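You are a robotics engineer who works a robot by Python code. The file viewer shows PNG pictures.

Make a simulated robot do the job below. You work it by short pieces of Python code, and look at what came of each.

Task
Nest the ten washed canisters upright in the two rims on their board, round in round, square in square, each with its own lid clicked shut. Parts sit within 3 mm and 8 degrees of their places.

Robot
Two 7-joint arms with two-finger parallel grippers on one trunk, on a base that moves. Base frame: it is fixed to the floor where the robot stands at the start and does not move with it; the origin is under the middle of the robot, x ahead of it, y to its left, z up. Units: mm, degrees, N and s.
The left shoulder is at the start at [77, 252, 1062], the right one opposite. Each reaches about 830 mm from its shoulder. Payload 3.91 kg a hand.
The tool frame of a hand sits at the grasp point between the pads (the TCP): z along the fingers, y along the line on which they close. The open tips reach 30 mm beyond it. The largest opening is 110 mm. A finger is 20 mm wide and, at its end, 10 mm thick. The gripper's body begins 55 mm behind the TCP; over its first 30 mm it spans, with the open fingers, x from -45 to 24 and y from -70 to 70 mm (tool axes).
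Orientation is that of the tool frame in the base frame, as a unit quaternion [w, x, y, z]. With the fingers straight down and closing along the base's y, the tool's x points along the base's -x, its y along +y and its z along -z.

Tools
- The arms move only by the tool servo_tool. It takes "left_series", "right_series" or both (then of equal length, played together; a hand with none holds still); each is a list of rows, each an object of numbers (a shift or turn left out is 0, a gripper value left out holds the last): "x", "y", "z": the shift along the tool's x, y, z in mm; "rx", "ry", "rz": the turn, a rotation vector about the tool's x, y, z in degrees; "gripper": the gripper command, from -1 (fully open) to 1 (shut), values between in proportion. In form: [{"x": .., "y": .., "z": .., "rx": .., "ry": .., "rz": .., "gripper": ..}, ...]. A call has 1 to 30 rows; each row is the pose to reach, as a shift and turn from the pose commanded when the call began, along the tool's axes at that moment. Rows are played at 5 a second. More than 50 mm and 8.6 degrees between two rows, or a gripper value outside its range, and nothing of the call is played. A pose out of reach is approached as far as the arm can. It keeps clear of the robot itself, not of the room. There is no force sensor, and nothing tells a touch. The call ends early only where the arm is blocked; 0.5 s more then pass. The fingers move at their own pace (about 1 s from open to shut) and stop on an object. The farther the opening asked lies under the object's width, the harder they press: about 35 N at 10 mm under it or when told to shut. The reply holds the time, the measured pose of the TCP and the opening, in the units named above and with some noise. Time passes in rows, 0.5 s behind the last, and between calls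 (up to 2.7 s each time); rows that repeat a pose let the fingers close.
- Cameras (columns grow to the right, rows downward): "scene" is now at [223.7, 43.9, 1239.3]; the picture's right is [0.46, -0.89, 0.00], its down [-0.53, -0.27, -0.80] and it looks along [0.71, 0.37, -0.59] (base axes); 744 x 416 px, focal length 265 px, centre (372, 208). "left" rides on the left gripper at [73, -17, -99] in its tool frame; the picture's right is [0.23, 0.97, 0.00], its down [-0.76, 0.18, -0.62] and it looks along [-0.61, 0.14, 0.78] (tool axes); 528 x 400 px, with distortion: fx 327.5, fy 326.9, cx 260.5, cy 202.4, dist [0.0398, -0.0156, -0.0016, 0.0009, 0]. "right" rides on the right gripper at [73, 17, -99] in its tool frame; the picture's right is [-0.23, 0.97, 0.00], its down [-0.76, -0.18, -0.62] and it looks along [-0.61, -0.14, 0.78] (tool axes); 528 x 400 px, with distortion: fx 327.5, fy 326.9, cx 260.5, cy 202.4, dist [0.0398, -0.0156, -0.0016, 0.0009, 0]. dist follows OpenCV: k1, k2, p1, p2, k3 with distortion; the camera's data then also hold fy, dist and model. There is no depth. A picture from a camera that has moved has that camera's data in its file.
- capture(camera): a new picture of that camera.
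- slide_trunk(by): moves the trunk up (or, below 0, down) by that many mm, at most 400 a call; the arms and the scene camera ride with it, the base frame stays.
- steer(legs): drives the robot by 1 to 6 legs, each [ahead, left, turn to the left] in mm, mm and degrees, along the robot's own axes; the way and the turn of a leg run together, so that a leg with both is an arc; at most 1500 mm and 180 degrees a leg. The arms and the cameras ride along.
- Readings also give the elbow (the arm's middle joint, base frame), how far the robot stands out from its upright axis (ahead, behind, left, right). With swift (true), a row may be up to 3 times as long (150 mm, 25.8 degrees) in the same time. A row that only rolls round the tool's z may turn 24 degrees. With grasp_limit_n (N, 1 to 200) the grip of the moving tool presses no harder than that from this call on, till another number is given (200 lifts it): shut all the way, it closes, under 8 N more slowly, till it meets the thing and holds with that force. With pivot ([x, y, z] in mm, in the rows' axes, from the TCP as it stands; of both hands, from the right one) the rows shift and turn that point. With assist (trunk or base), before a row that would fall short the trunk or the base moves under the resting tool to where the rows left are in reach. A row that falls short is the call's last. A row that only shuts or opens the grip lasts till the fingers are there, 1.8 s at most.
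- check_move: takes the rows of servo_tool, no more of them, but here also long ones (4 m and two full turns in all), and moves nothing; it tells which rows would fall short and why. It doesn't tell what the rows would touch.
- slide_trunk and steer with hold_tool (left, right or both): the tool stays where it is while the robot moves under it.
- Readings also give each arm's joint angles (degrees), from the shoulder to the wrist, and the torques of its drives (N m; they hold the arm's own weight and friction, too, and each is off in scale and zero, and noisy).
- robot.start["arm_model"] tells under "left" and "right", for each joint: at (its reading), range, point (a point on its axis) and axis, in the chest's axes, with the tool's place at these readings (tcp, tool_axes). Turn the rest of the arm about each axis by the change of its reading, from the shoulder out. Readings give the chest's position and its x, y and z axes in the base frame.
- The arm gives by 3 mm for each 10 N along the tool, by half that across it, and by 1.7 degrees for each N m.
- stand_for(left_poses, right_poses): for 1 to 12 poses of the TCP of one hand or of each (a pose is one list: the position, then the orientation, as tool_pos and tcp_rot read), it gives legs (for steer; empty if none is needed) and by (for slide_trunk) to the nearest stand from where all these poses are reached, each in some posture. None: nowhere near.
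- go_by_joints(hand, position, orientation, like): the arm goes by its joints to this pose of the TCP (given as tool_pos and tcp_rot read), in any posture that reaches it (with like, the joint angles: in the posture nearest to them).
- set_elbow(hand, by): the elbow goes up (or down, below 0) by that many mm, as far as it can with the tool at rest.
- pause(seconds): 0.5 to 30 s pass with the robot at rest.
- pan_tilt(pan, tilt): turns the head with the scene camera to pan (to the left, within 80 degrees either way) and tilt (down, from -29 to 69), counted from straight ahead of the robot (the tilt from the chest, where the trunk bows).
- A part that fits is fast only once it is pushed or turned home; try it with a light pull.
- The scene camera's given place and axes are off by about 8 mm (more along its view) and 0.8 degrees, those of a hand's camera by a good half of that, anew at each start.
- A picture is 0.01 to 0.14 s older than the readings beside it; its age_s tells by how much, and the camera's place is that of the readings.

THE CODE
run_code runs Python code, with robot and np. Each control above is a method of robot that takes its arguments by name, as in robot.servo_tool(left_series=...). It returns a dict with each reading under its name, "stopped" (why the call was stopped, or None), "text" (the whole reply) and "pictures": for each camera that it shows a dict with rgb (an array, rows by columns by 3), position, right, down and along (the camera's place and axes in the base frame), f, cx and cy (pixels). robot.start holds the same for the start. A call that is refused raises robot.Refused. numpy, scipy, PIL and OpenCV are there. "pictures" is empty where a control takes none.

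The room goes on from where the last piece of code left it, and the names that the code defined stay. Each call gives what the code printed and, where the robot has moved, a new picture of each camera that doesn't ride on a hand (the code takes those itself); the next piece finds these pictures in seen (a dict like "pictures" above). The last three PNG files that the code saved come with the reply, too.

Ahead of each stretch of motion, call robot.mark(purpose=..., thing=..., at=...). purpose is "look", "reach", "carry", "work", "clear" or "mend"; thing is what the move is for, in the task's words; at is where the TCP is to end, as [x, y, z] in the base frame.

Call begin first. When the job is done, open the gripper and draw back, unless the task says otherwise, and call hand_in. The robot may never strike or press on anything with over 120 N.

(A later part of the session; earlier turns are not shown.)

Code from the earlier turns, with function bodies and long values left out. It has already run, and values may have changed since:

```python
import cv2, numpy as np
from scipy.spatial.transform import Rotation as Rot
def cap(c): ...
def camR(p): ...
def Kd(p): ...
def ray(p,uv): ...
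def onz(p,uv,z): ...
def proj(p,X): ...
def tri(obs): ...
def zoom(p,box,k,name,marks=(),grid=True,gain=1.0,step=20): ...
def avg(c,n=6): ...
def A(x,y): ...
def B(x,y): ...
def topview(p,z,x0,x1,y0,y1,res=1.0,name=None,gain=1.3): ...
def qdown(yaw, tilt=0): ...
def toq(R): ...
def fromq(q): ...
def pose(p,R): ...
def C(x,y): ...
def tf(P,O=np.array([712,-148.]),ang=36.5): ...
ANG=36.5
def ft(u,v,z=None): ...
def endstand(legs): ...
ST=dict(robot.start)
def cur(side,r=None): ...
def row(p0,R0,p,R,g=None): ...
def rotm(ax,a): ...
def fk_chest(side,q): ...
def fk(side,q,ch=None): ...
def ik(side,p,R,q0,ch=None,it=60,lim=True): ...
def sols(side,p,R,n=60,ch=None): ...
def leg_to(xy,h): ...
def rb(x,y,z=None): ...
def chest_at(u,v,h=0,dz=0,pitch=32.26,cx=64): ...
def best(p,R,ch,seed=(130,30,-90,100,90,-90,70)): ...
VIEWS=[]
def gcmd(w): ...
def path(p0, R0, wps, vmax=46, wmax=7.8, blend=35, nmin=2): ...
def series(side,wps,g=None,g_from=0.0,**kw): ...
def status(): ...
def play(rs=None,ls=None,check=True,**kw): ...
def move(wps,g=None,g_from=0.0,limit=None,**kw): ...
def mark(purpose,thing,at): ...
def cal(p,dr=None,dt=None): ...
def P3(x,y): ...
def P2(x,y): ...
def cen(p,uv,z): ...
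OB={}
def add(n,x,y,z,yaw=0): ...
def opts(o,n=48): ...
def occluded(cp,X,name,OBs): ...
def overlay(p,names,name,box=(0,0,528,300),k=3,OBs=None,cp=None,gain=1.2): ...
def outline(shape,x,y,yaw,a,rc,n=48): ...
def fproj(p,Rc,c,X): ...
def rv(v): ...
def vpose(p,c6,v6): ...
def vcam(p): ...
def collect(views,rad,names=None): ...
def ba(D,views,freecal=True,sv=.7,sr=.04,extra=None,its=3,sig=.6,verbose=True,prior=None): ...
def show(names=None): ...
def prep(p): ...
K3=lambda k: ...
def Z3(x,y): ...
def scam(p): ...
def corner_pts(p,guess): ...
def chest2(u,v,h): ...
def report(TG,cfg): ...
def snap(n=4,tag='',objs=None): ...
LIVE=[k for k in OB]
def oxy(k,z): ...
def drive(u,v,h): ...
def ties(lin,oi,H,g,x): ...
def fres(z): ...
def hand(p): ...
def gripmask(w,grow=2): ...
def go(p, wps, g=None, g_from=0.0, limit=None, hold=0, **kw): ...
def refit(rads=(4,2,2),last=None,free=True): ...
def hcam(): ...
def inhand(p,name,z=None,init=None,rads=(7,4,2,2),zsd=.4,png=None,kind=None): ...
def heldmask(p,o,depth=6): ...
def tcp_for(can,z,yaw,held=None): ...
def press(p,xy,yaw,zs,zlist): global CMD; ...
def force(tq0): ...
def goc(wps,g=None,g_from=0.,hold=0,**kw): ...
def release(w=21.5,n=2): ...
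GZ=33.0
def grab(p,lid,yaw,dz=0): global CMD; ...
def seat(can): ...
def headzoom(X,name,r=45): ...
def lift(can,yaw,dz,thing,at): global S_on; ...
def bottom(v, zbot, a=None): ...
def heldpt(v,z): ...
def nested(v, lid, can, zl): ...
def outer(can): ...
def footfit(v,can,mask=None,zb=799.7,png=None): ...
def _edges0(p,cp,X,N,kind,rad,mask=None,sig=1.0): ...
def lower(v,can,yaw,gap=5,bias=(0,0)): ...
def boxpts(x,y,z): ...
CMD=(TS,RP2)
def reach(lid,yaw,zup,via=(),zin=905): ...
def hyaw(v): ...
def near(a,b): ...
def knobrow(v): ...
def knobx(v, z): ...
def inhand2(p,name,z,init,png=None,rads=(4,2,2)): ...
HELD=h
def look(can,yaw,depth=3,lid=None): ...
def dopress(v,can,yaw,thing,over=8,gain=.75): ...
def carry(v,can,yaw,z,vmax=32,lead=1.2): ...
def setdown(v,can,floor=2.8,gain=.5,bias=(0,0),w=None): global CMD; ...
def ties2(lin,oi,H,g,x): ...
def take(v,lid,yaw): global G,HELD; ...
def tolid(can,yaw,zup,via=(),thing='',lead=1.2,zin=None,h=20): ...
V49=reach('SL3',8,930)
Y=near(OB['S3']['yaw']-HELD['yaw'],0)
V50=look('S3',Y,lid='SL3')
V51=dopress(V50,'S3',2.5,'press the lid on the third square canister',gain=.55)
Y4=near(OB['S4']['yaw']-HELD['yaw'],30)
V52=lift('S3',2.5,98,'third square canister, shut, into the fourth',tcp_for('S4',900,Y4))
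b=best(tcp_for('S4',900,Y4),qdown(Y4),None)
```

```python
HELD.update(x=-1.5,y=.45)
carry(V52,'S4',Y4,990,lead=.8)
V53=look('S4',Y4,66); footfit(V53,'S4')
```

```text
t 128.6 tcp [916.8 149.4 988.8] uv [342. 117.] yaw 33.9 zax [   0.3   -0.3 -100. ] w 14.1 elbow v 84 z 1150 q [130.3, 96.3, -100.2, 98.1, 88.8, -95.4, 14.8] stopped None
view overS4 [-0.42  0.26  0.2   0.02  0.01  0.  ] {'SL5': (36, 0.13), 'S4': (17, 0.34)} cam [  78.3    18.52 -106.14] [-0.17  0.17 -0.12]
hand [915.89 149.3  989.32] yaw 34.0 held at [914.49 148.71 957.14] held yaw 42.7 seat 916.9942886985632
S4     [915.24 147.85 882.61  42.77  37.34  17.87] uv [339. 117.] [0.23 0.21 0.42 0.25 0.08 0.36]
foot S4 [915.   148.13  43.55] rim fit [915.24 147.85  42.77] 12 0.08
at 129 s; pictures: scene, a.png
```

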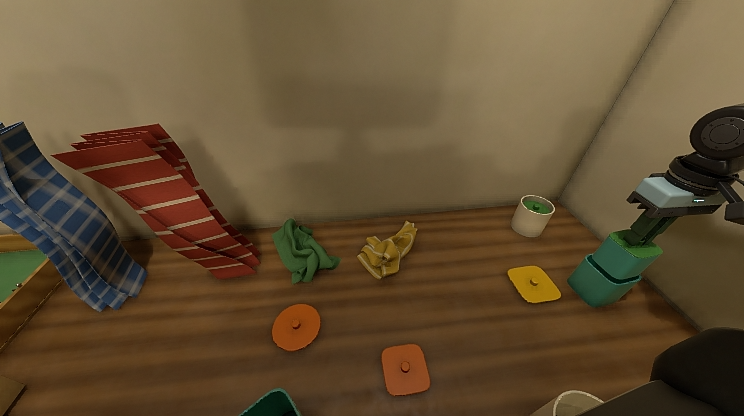

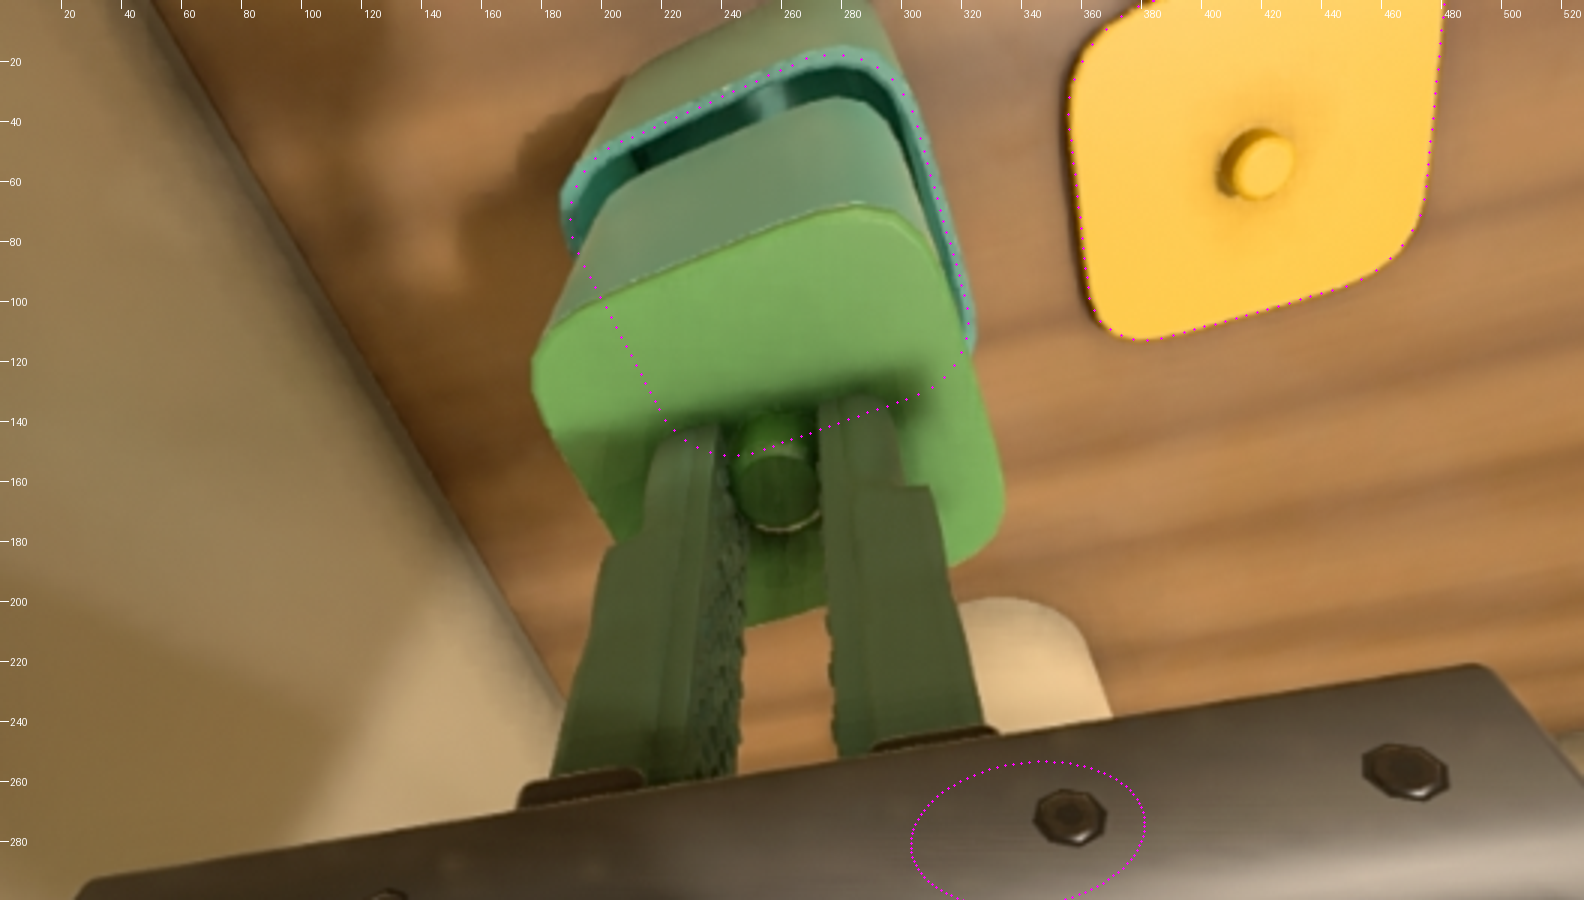

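```python
V54=lower(V53,'S4',Y4,gap=4,bias=(-.4,.5))
```

```text
t 130.6 tcp [916.2 147.8 903.7] uv [340. 116.] yaw 34.2 zax [   0.1    0.4 -100. ] w 14.1 elbow v 85 z 1151 q [121.4, 95.5, -106.9, 96.6, 88.4, -79.8, 13.7] stopped None
view inS4 [ 0.65  0.05 -0.08 -0.   -0.01 -0.  ] {'SL5': (32, 0.26), 'S4': (34, 0.3)} cam [  78.27   18.46 -106.15] [-0.17  0.17 -0.12]
hand [916.89 147.63 903.79] want [916.23 148.77 899.57] foot [915.19 147.45 830.99]
S4     [915.13 147.8  882.7   42.86  37.36  17.86] uv [339. 117.] [0.21 0.2  0.41 0.21 0.07 0.3 ]
at 131 s; pictures: scene, a.png
```

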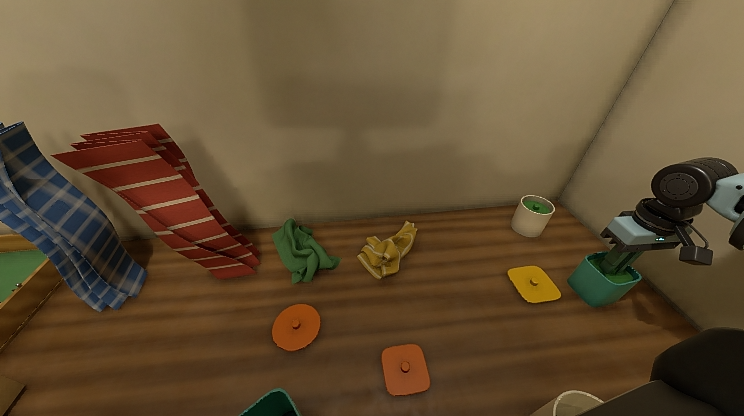

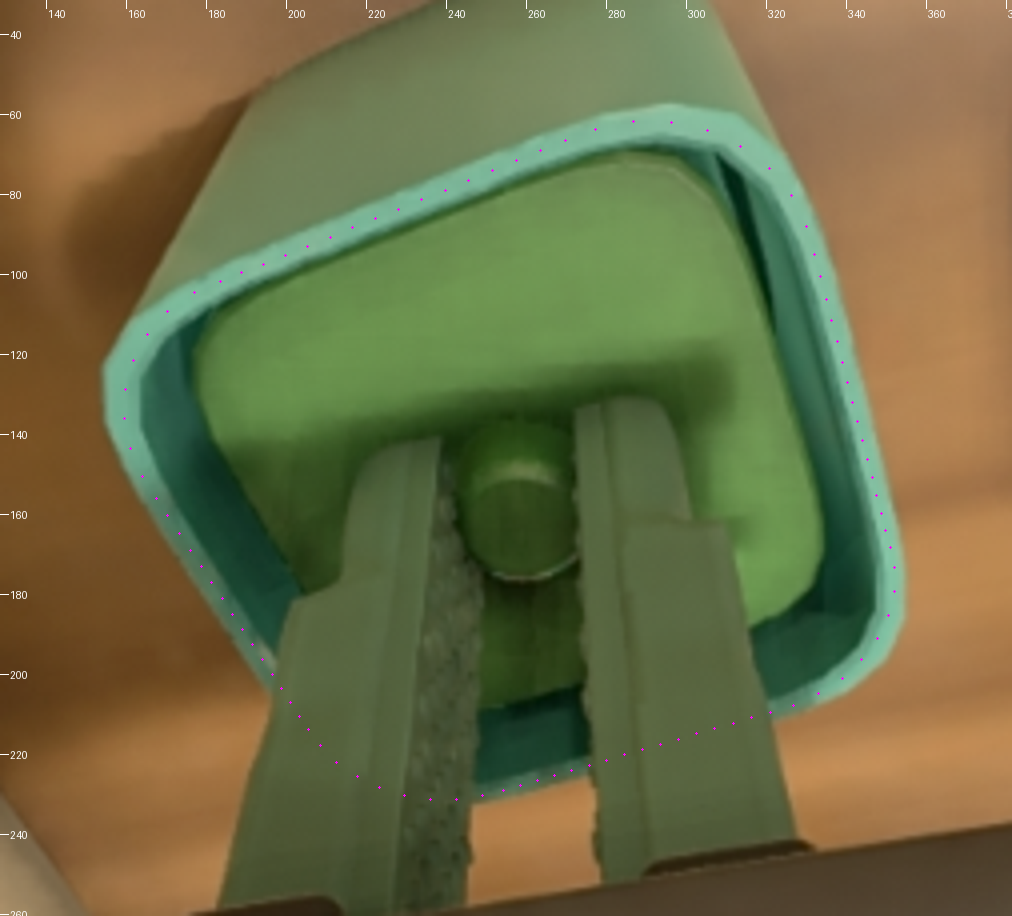

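```python
setdown(V54,'S4',w=22,gain=.4,bias=(-.2,.2))
V55=snap(tag='set S4'); refit(); nested(V55,'SL3','S4',867.8); print(heldpt(V55,-32))
p0,R0=CMD
def chk(wps):
    pts=path(p0,R0,wps,vmax=100,wmax=17); rs=[row(p0,R0,q,R) for q,R,s in pts]
    print(len(rs),robot.check_move(right_series=rs)['text'])
for yw in (20,45):
    chk([(np.r_[p0[:2],950],R0),(ft(260,480,940),qdown(yw)),(oxy('RL4',880),qdown(yw)),(oxy('RL4',839),qdown(yw))])
chk([(np.r_[p0[:2],950],R0),(oxy('R4',1000),qdown(20)),(oxy('R4',908),qdown(20)),(oxy('R4',1035),qdown(20))])
for z in (910,1030):
    print(best(oxy('R4',z),qdown(20),None))
print(best(oxy('RL4',840),qdown(40),None),best(oxy('RL4',880),qdown(40),None))
```

```text
shift [-0.09  0.21]
t 131.7 tcp [917.2 149.6 901.4] uv [342. 117.] yaw 34.2 zax [   0.3    0.3 -100. ] w 22.3 elbow v 83 z 1151 q [121.0, 95.2, -107.1, 96.5, 88.2, -79.1, 13.9] stopped None
view set S4 [-0.05 -0.96 -0.32 -0.03  0.01  0.  ] {'SL5': (31, 0.22), 'S4': (34, 0.34)} cam [  78.38   18.45 -106.13] [-0.17  0.18 -0.12]
inner minus outer: 1.74 0.31 yaw -0.4 outer moved -0.06 0.07 [(np.int64(43), np.float64(0.16)), (np.int64(68), np.float64(0.3))]
[915.49 148.53 869.08]
9 right hand would fall short: row 7, 8, 9 (row 7: joint 4 at its end (1 is at the shoulder); short by 80.0 mm and 0.0 degrees; another posture of the arm reaches the last pose; with assist the robot looks for a place from which the rows are in reach)
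9 right hand would fall short: row 7, 8, 9 (row 7: joint 4 at its end (1 is at the shoulder); short by 80.0 mm and 0.0 degrees; another posture of the arm reaches the last pose; with assist the robot looks for a place from which the rows are in reach)
7 every row is in reach
(np.float64(35.75477742847704), array([ 115.12,   51.04, -110.  ,   34.39,  106.61,  -79.25,    8.43]))
(np.float64(25.167788644832697), array([ 131.45,   49.93, -119.53,   33.96,  109.66,  -89.83,    7.92]))
None None
at 132 s; pictures: scene, n.png
```

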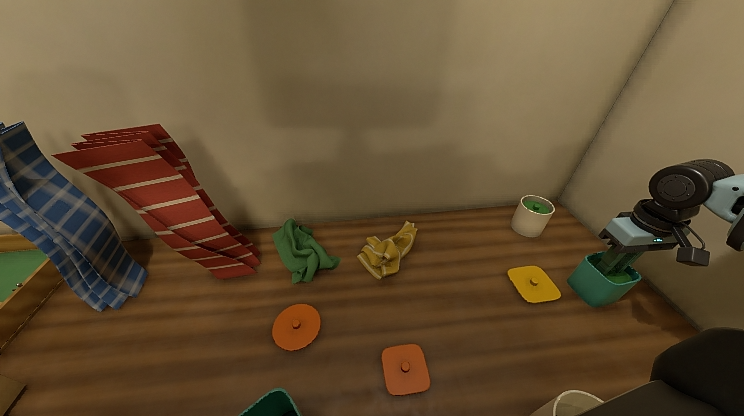

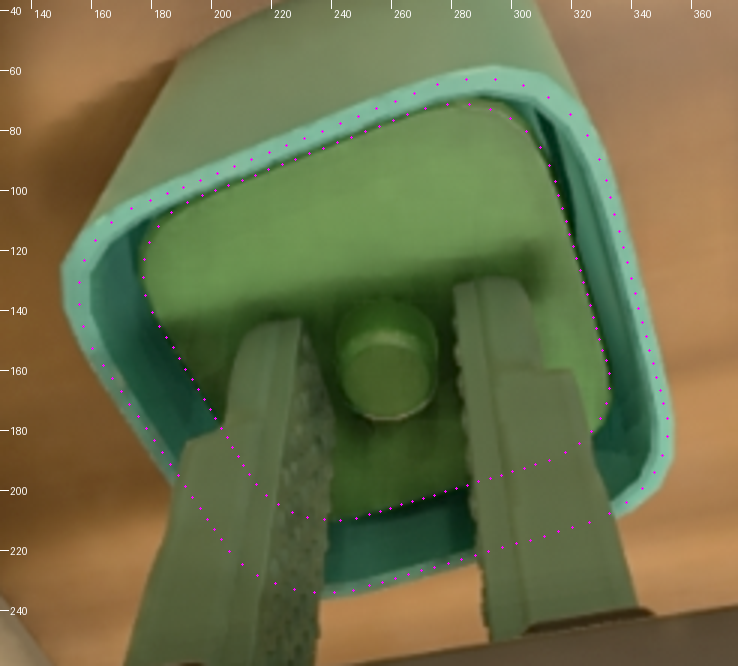

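```python
mark('clear','third square canister',CMD[0]+[0,0,40])
mark('reach','lid of the fourth square canister',oxy('SL4',840))
V56=reach('SL4',25,945,via=[(ft(290,380,935),qdown(28))])
```

```text
t 135.1 tcp [563.4 455.7 860.5] uv [240. 574.] yaw 25.0 zax [   0.3    0.5 -100. ] w 30.0 elbow v 282 z 1142 q [113.4, 38.1, -111.2, 131.1, 74.1, -74.3, 117.2] stopped None
view reachSL4 [-0.26 -0.48 -0.53 -0.01  0.02 -0.01] {'SL4': (34, 0.32)} cam [  78.41   18.44 -106.13] [-0.17  0.18 -0.11]
[563.06 454.93 861.1 ] [562.43 452.36 840.  ]
SL4    [562.43 452.36 807.46  36.72  38.9   18.44] uv [237. 572.] [0.24 0.24 0.41 0.25 0.08 0.36]
at 135 s; pictures: scene, a.png
```

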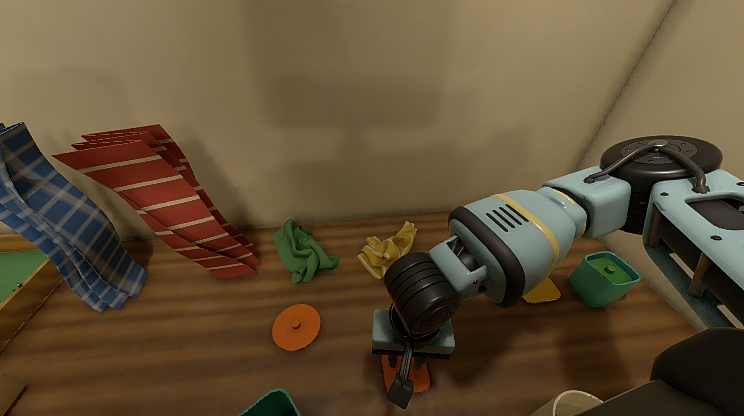

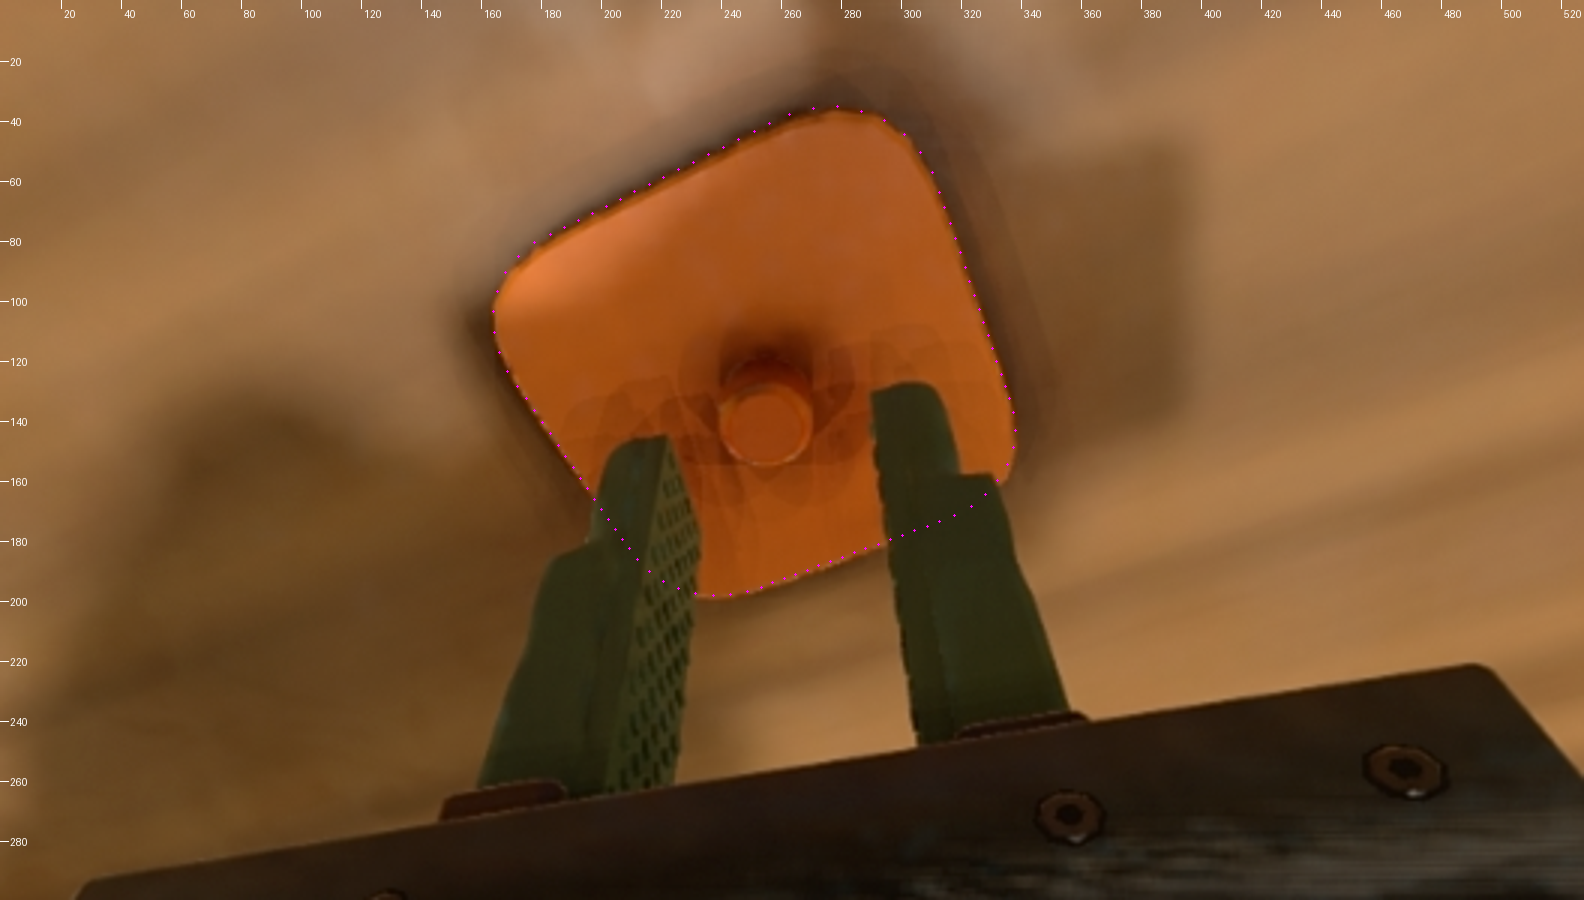

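```python
def grab(p,lid,yaw,dz=0):
    global CMD
    p0,R0=hand(p); t=oxy(lid,807.3+GZ-.8+dz); d=t[:2]-p0[:2]; n=np.linalg.norm(d)
    t[:2]=p0[:2]+d*max(.5,1-1.0/max(n,1e-3))
    rs=[row(p0,R0,q,R) for q,R,s in path(p0,R0,[(t,qdown(yaw))],vmax=14)]
    rs+=[dict(rs[-1],gripper=1.0)]
    play(rs); CMD=(t,qdown(yaw)); LIVE.remove(lid)
    v=snap(tag='grab'+lid,objs=[]); VIEWS.pop(); print('hand',hand(v)[0]); return v
take(V56,'SL4',25); H0=dict(HELD)
Y=near(OB['S4']['yaw']-HELD['yaw'],30); print(Y)
tolid('S4',Y,905,via=[(ft(300,400,945),qdown(28))],thing='lid of the fourth square canister')
V57=look('S4',Y,lid='SL4'); footfit(V57,'S4')
```

```text
t 136.4 tcp [562.  452.9 838.9] uv [237. 572.] yaw 24.8 zax [  -0.3   -0.5 -100. ] w 14.1 elbow v 287 z 1126 q [110.7, 37.5, -112.5, 129.3, 71.5, -73.3, 116.9] stopped None
hand [561.61 453.52 839.56]
in hand SL4 [ 0.64  0.44 12.15] n 67 mad 0.57
z -32.35814711706689 expected yaw 11.810595998393065 knob 0.4460216087023806
30.73332331699841
t 139.8 tcp [911.  148.4 936.8] uv [336. 120.] yaw 30.5 zax [  -0.2   -0.7 -100. ] w 14.1 elbow v 80 z 1149 q [123.6, 96.6, -102.7, 98.5, 88.2, -86.6, 18.4] stopped None
in hand SL4 [ 0.51  0.44 11.43] n 68 mad 0.43
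view overS4 [ 0.73 -0.07 -0.07 -0.01 -0.03 -0.01] {'SL5': (35, 0.27)} cam [  78.41   18.41 -106.14] [-0.18  0.18 -0.11]
hand [912.4  147.62 936.91] yaw 30.3 held at [912.51 147.98 904.55] held yaw 41.8 seat 917.3649026594936
S4     [914.94 147.89 882.81  42.88  37.36  17.9 ] uv [339. 117.] [0.2  0.19 0.4  0.18 0.06 0.27]
foot S4 [914.95 147.72  42.6 ] rim fit [914.94 147.89  42.88] 24 0.14
at 140 s; pictures: scene, b.png, a.png
```

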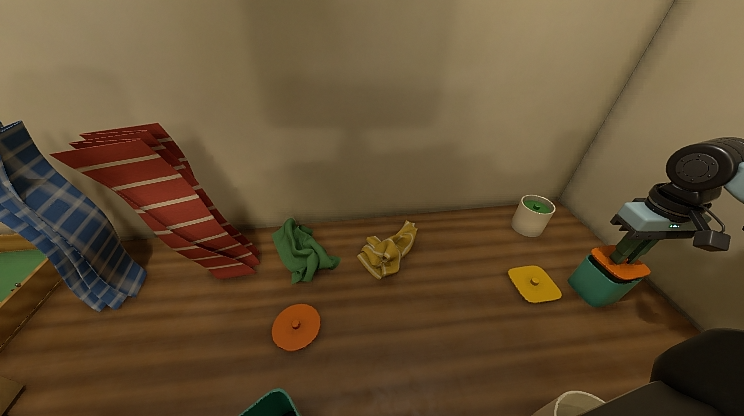

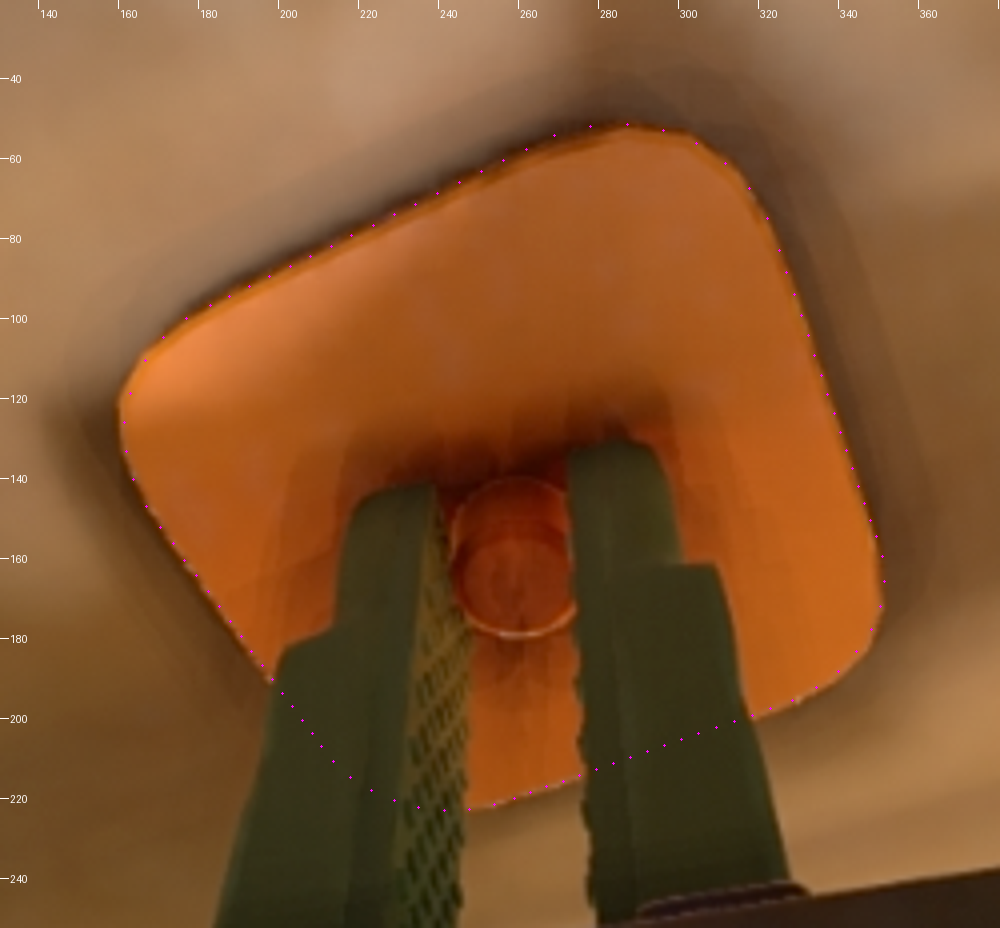

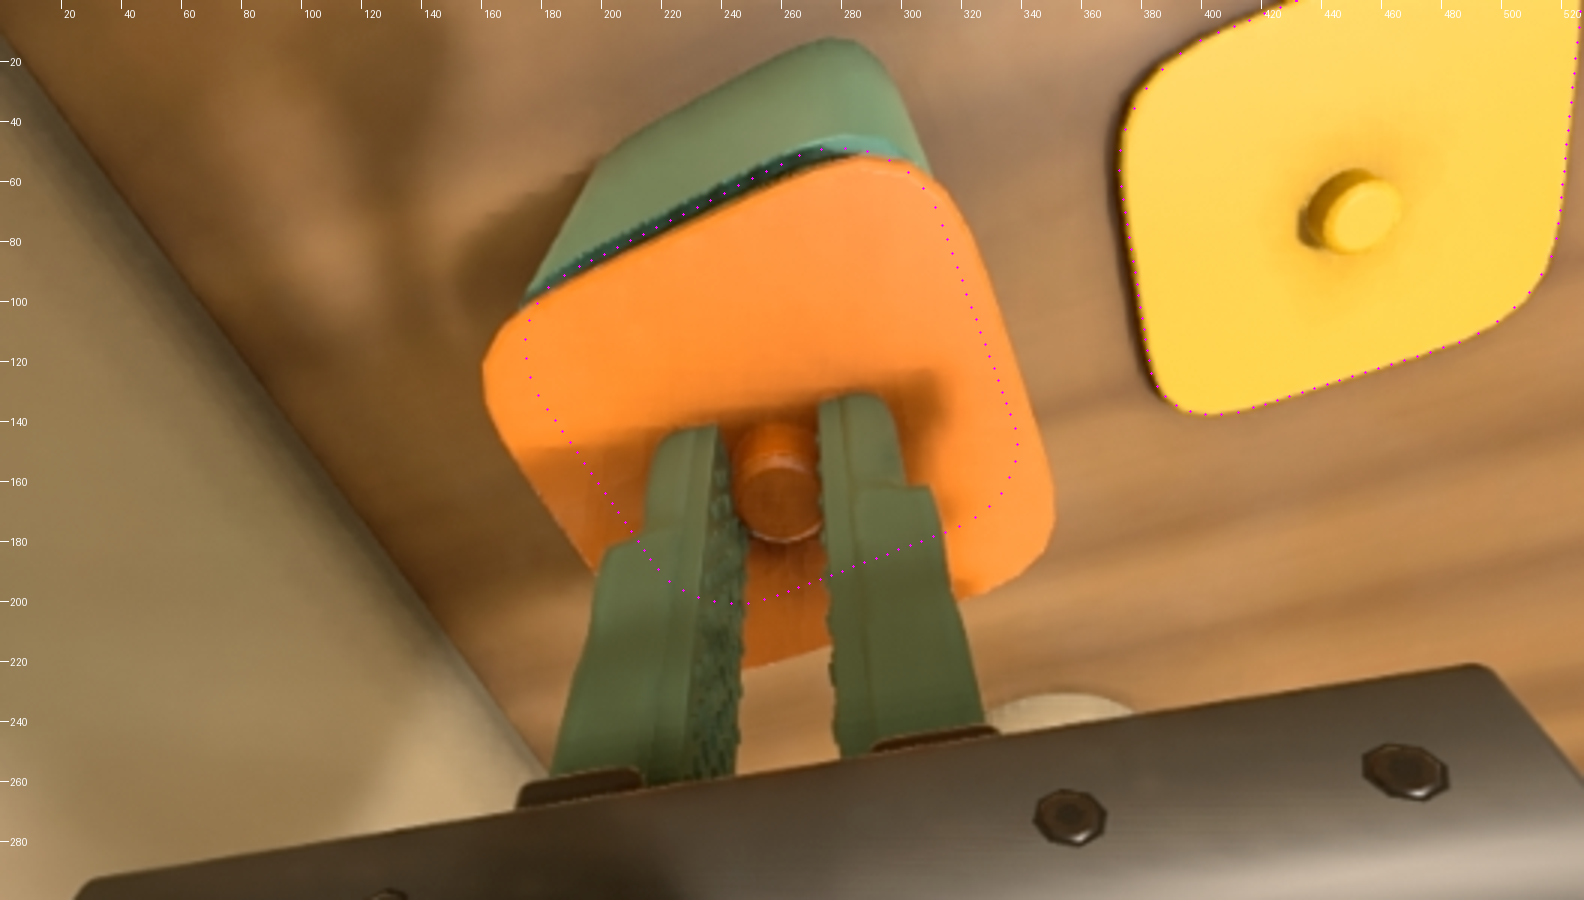

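```python
import inspect
HELD.update(x=.5,y=.3,yaw=11.7); print(seat('S4'))
V=dopress(V57,'S4',31.1,'press the lid on the fourth square canister',gain=.7)
```

```text
917.3649026594936
shift [2.39 0.08]
t 141.3 tcp [914.5 148.2 917. ] uv [339. 118.] yaw 31.3 zax [   0.3    0.3 -100. ] w 14.1 elbow v 82 z 1148 q [121.4, 96.1, -104.2, 97.5, 88.3, -82.2, 17.0] stopped None
force [  1.8    2.37 -14.58]
view pressedS4 [-0.06 -0.01 -0.03 -0.    0.    0.  ] {'SL5': (28, 0.25)} cam [  78.41   18.41 -106.14] [-0.18  0.18 -0.11]
hand [914.46 147.63 917.48] held [914.86 148.22 885.13] can [914.95 147.9  885.01]
at 141 s; pictures: scene, a.png, b.png
```

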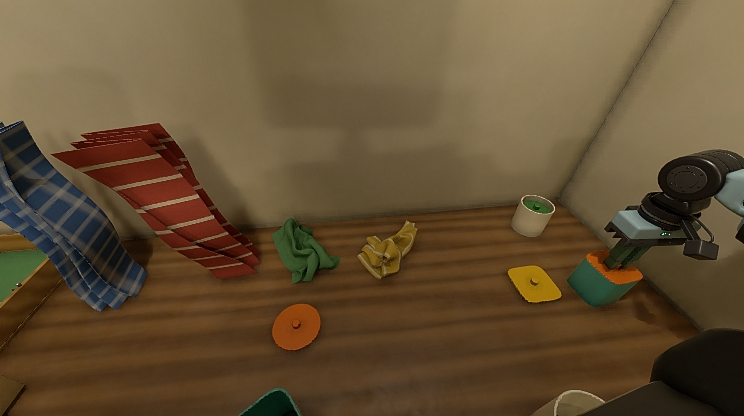

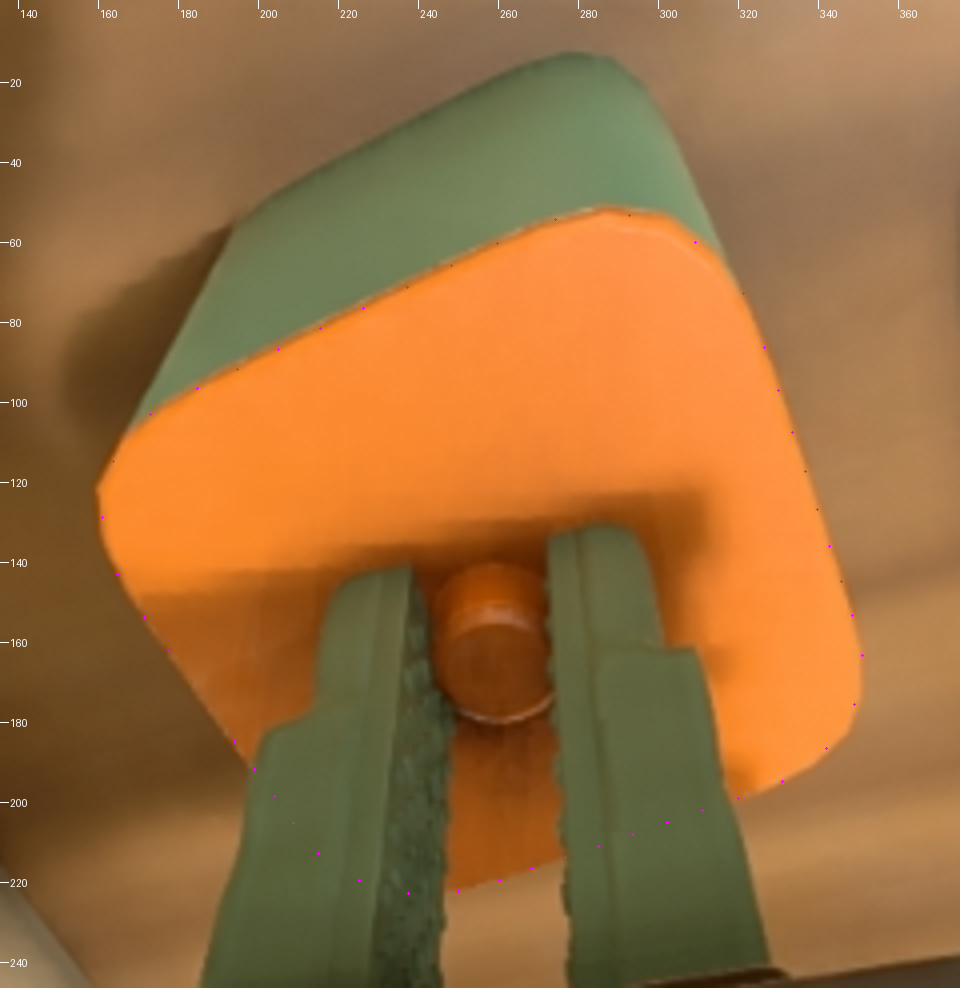

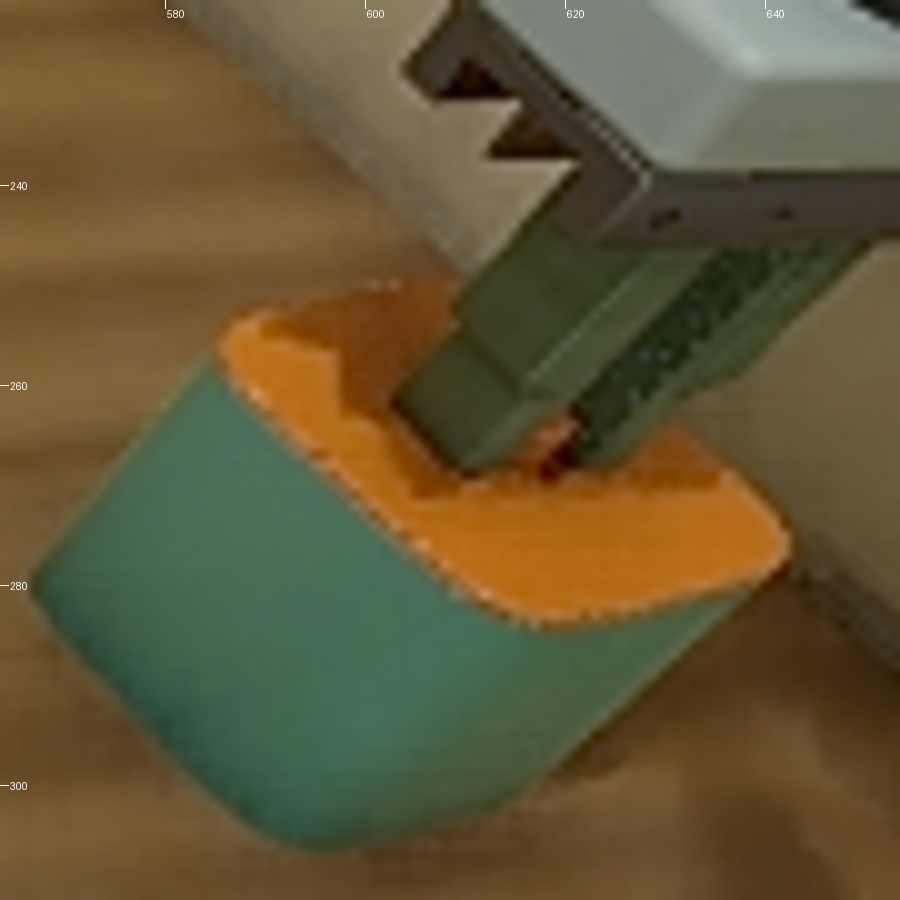

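```python
V=lift('S4',31.1,122,'fourth square canister into the largest square canister',[374,557,920.3]); bottom(V,-(S_on-799.7)); print(S_on)
print(ST['text'])
```

```text
t 143.2 tcp [ 913.7  146.8 1040.6] uv [337. 117.] yaw 31.3 zax [   0.1    0.2 -100. ] w 14.1 elbow v 85 z 1158 q [126.6, 95.3, -87.8, 96.9, 90.8, -103.7, 17.1] stopped None
view liftS4 [ 0.41  0.11  0.09  0.01 -0.02 -0.01] {'SL5': (31, 0.12), 'R4': (12, 0.14)} cam [  78.4    18.39 -106.14] [-0.18  0.18 -0.11]
hand [ 914.05  146.92 1040.94]
foot in hand [0.24 0.58] lid 0.5 0.3 23 0.22
917.4824304940853
time: 143.2
left_tool_pos: [227.8, 811.3, 1148.5]
left_tcp_rot: [0.0, -0.396, 0.918, 0.0]
left_width: 110.1
left_joint angles: [9.5, 117.8, 36.4, 120.0, 122.3, -91.6, 43.1]
left_joint torques: [7.99, 9.38, 7.01, -4.12, 0.13, 0.0, 0.01]
left_elbow: [-79.6, 768.7, 1314.8]
right_tool_pos: [913.7, 146.8, 1040.6]
right_tcp_rot: [0.001, -0.27, 0.963, 0.001]
right_width: 14.1
right_joint angles: [126.6, 95.3, -87.8, 96.9, 90.8, -103.7, 17.1]
right_joint torques: [7.36, -4.34, 8.42, 0.93, 0.09, -0.21, -0.15]
right_elbow: [693.8, -56.0, 1157.9]
right joints allow a turn about the tool's z of: [150.0, -190.0]
trunk travel left (down, up): [-418.0, 97.0]
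robot x, y, heading: [227.6, 302.7, 47.1]
stands out: [422.0, 283.0, 618.0, 668.0]
chest position: [254.7, 332.1, 1164.5]
chest axes: [[0.6218, 0.6601, -0.4215], [-0.7278, 0.6858, 0.0001], [0.2891, 0.3067, 0.9068]]
head pan, tilt: [-17.9, 40.0]
at 143 s; pictures: scene, a.png, b.png
```

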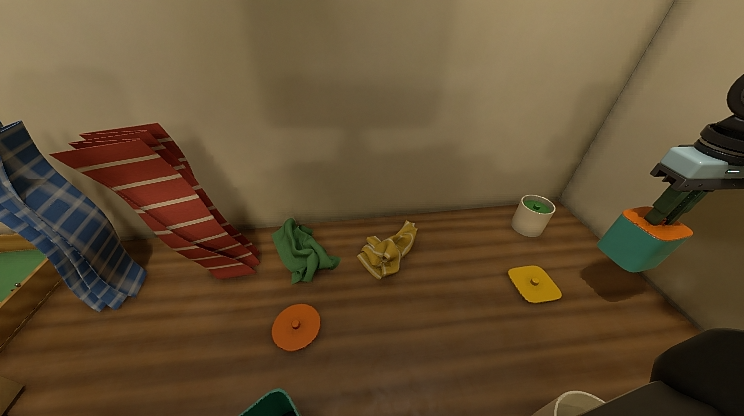

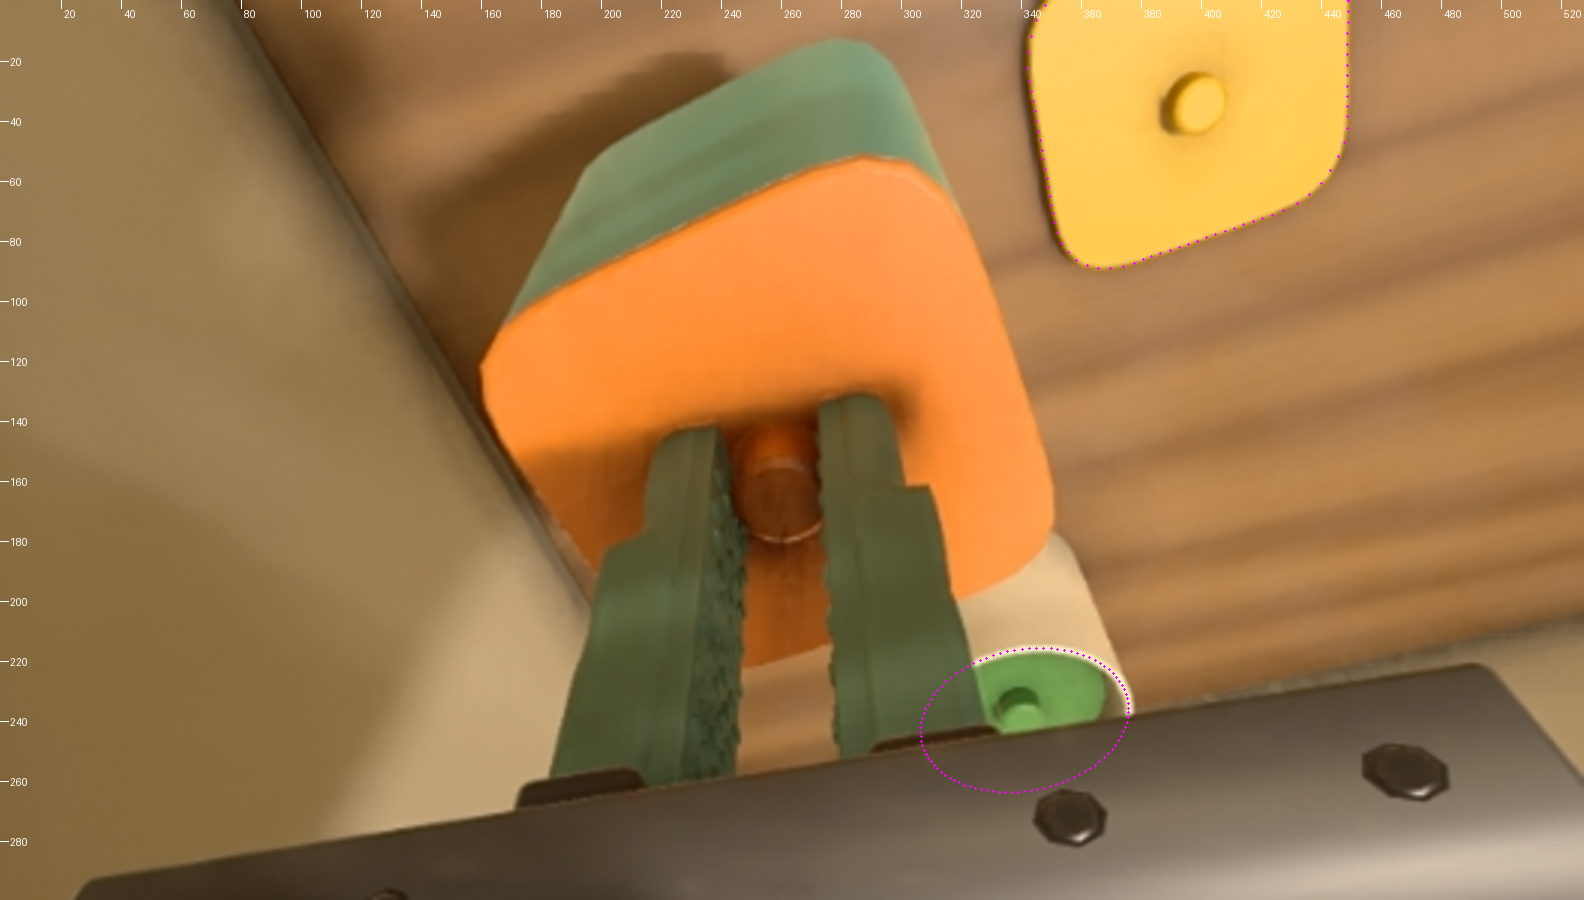

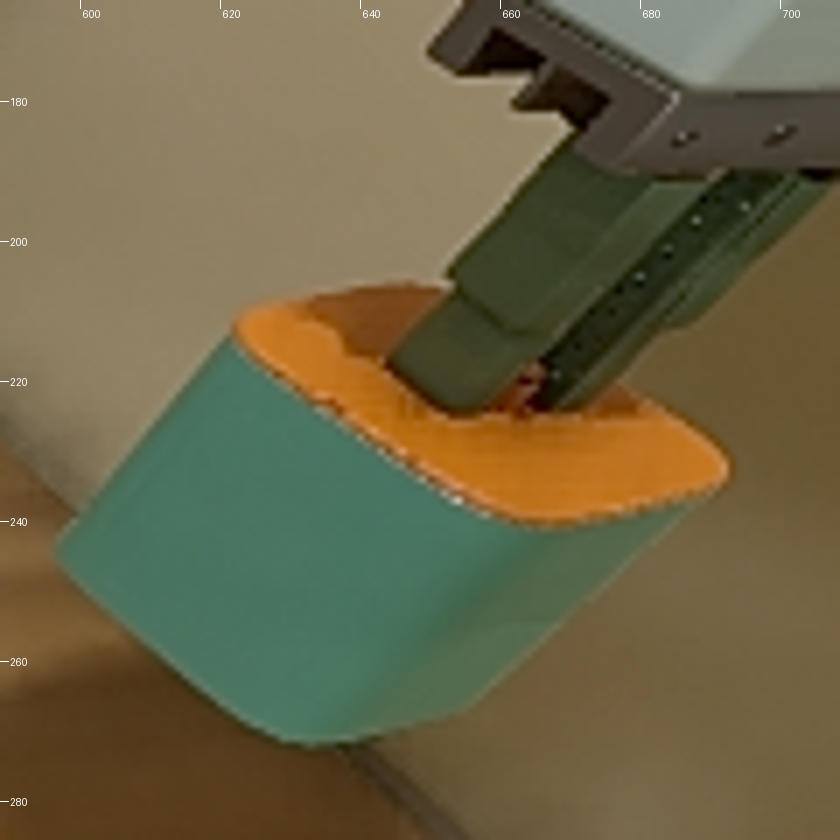

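```python
def remap(stand,p,yaw):
    x,y,h0=ST['robot x, y, heading']; b=ft(stand[0],stand[1])[:2]; h=ANG+stand[2]
    d=Rot.from_euler('z',h0-h,degrees=True).apply(np.r_[p[:2]-b,0]); return np.r_[d[:2]+[x,y],p[2]],qdown(yaw+h0-h)
def chk_from(stand,wps,pre=()):
    p0,R0=cur('right'); W=list(pre)+[remap(stand,np.array(p,float),yw) for p,yw in wps]
    pts=path(p0,R0,W,vmax=260,wmax=45,blend=1)
    rs=[row(p0,R0,q,R) for q,R in W]
    print(stand,robot.check_move(right_series=rs)['text'])
def chest_for(stand):
    x,y,h0=ST['robot x, y, heading']; b=ft(stand[0],stand[1])[:2]; h=ANG+stand[2]; M=Rot.from_euler('z',h-h0,degrees=True).as_matrix()
    c=np.array(ST['chest position']); return M@(c-[x,y,0])+np.r_[b,0], M@np.array(ST['chest axes']).T
for st in [(-235,700,0),(-215,720,0),(-230,700,10),(-200,740,-8)]:
    ch=chest_for(st); print(st)
    for nm,zs,yaws in (('S5',(1035,920),(62,-28)),('SL5',(840,),(38.5,-51.5,0)),('S5',(937,1060),(74,-16)),('ringS',(947,1060),(36.5,-53.5)),('RL4',(840,),(36,80)),('R5',(1035,920),(0,36)),('RL5',(840,),(36,70)),('ringR',(947,),(0,36))):
        o=[]
        for yw in yaws:
            for z in zs:
                b=best(oxy(nm,z),qdown(yw),ch)
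                if b is None: o.append((yw,z,None))
                else:
                    el=fk('right',b[1],ch)[2][3]; o.append((yw,z,round(b[0]),round(b[1][3]),'ev',round(tf(el)[1])))
        print('  ',nm,o)
```

```text
(-235, 700, 0)
   S5 [(62, 1035, 26, 99, 'ev', 459), (62, 920, 26, 100, 'ev', 460), (-28, 1035, 20, 99, 'ev', 485), (-28, 920, 16, 100, 'ev', 514)]
   SL5 [(38.5, 840, 43, 54, 'ev', 232), (-51.5, 840, 43, 54, 'ev', 232), (0, 840, 42, 54, 'ev', 232)]
   S5 [(74, 937, 26, 100, 'ev', 459), (74, 1060, 26, 98, 'ev', 459), (-16, 937, 23, 100, 'ev', 469), (-16, 1060, 26, 98, 'ev', 459)]
   ringS [(36.5, 947, 41, 99, 'ev', 122), (36.5, 1060, 31, 97, 'ev', 140), (-53.5, 947, 41, 99, 'ev', 121), (-53.5, 1060, 31, 97, 'ev', 137)]
   RL4 [(36, 840, 38, 125, 'ev', 290), (80, 840, 38, 125, 'ev', 290)]
   R5 [(0, 1035, 21, 135, 'ev', 129), (0, 920, 34, 136, 'ev', 128), (36, 1035, 21, 135, 'ev', 129), (36, 920, 34, 136, 'ev', 128)]
   RL5 [(36, 840, 13, 44, 'ev', 534), (70, 840, 13, 44, 'ev', 534)]
   ringR [(0, 947, 41, 122, 'ev', 121), (36, 947, 41, 122, 'ev', 121)]
(-215, 720, 0)
   S5 [(62, 1035, 29, 106, 'ev', 461), (62, 920, 29, 107, 'ev', 463), (-28, 1035, 18, 106, 'ev', 486), (-28, 920, 15, 107, 'ev', 531)]
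   SL5 [(38.5, 840, 42, 59, 'ev', 231), (-51.5, 840, 42, 59, 'ev', 231), (0, 840, 42, 59, 'ev', 231)]
   S5 [(74, 937, 29, 107, 'ev', 462), (74, 1060, 29, 105, 'ev', 460), (-16, 937, 22, 107, 'ev', 494), (-16, 1060, 26, 105, 'ev', 464)]
   ringS [(36.5, 947, 39, 98, 'ev', 142), (36.5, 1060, 31, 95, 'ev', 162), (-53.5, 947, 39, 98, 'ev', 143), (-53.5, 1060, 30, 95, 'ev', 159)]
   RL4 [(36, 840, 37, 131, 'ev', 290), (80, 840, 37, 131, 'ev', 289)]
   R5 [(0, 1035, 18, 138, 'ev', 140), (0, 920, 33, 139, 'ev', 140), (36, 1035, 19, 138, 'ev', 140), (36, 920, 33, 139, 'ev', 140)]
   RL5 [(36, 840, 20, 58, 'ev', 512), (70, 840, 20, 58, 'ev', 512)]
   ringR [(0, 947, 39, 121, 'ev', 144), (36, 947, 38, 121, 'ev', 144)]
(-230, 700, 10)
   S5 [(62, 1035, 33, 109, 'ev', 463), (62, 920, 36, 110, 'ev', 470), (-28, 1035, 15, 109, 'ev', 491), (-28, 920, 13, 110, 'ev', 555)]
   SL5 [(38.5, 840, 44, 70, 'ev', 202), (-51.5, 840, 44, 70, 'ev', 202), (0, 840, 44, 70, 'ev', 202)]
   S5 [(74, 937, 36, 111, 'ev', 473), (74, 1060, 31, 108, 'ev', 462), (-16, 937, 20, 111, 'ev', 526), (-16, 1060, 22, 108, 'ev', 468)]
   ringS [(36.5, 947, 27, 103, 'ev', 140), (36.5, 1060, 24, 100, 'ev', 150), (-53.5, 947, 27, 103, 'ev', 140), (-53.5, 1060, 24, 100, 'ev', 149)]
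   RL4 [(36, 840, 37, 135, 'ev', 293), (80, 840, 37, 135, 'ev', 292)]
   R5 [(0, 1035, 35, 143, 'ev', 149), (0, 920, None), (36, 1035, 34, 143, 'ev', 151), (36, 920, None)]
   RL5 [(36, 840, 32, 66, 'ev', 494), (70, 840, 32, 66, 'ev', 494)]
   ringR [(0, 947, 26, 126, 'ev', 141), (36, 947, 26, 126, 'ev', 141)]
(-200, 740, -8)
   S5 [(62, 1035, 24, 105, 'ev', 459), (62, 920, 24, 105, 'ev', 459), (-28, 1035, 21, 105, 'ev', 481), (-28, 920, 15, 105, 'ev', 508)]
   SL5 [(38.5, 840, 42, 47, 'ev', 267), (-51.5, 840, 42, 47, 'ev', 267), (0, 840, 42, 47, 'ev', 267)]
   S5 [(74, 937, 24, 106, 'ev', 459), (74, 1060, 24, 104, 'ev', 459), (-16, 937, 23, 106, 'ev', 459), (-16, 1060, 24, 104, 'ev', 460)]
   ringS [(36.5, 947, 38, 92, 'ev', 153), (36.5, 1060, 15, 89, 'ev', 152), (-53.5, 947, 37, 92, 'ev', 153), (-53.5, 1060, 14, 89, 'ev', 152)]
   RL4 [(36, 840, 37, 128, 'ev', 290), (80, 840, 37, 128, 'ev', 290)]
   R5 [(0, 1035, 23, 133, 'ev', 157), (0, 920, 35, 134, 'ev', 155), (36, 1035, 22, 133, 'ev', 157), (36, 920, 35, 134, 'ev', 155)]
   RL5 [(36, 840, 12, 53, 'ev', 527), (70, 840, 12, 53, 'ev', 527)]
   ringR [(0, 947, 42, 116, 'ev', 158), (36, 947, 43, 116, 'ev', 158)]
at 143 s; pictures: none, as the robot has not moved
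```

```python
st=(-225,715,5)
chk_from(st,[(ft(270,450,1040),45),(oxy('S5',1035),62),(oxy('S5',920),62),(oxy('S5',960),62),(ft(300,500,960),50),(oxy('SL5',840),38.5),(ft(300,500,960),55),(oxy('S5',937),74),(oxy('S5',1000),74),(ft(260,450,1000),55),(oxy('ringS',1000),36.5),(oxy('ringS',945),36.5)])
chk_from(st,[(ft(270,450,1040),45),(oxy('RL4',905),36),(oxy('RL4',840),36),(ft(270,450,1040),36),(oxy('R5',1035),36),(oxy('R5',920),36),(oxy('R5',970),36),(oxy('RL5',905),50),(oxy('RL5',840),50),(oxy('RL5',960),50),(oxy('R5',960),36),(oxy('ringR',947),36)])
```

```text
(-225, 715, 5) every row is in reach
(-225, 715, 5) every row is in reach
at 143 s; pictures: scene
```

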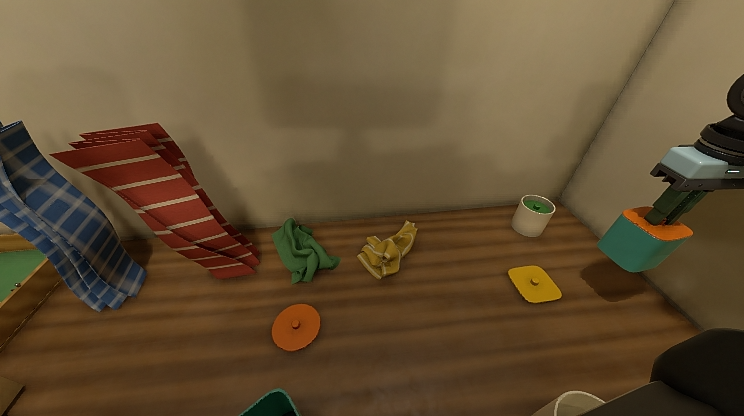

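```python
mark('carry','fourth square canister into the largest square canister',[374,557,920.3])
drive(-225,715,5)
s=avg('scene',6); sc=scam(s); S1=s
zoom(s,(150,200,744,416),2,'a.png',marks=[proj(sc,opts(OB[k],96)[0]) for k in LIVE],gain=1.3)
u,v=proj(sc,oxy('S5',903))[0].astype(int); zoom(s,(u-70,v-70,u+70,min(v+70,416)),7,'b.png',marks=[proj(sc,opts(OB['S5'],96)[0])],gain=1.5)
```

```text
base [-222.86  714.26] 4.5
t 145.2 tcp [ 776.2   72.8 1040.1] uv [183. 139.] yaw 25.8 zax [  -0.     0.2 -100. ] w 14.1 elbow v 135 z 1155 q [126.6, 95.2, -87.8, 96.9, 90.8, -103.7, 17.1] stopped None
at 145 s; pictures: scene, a.png, b.png
```

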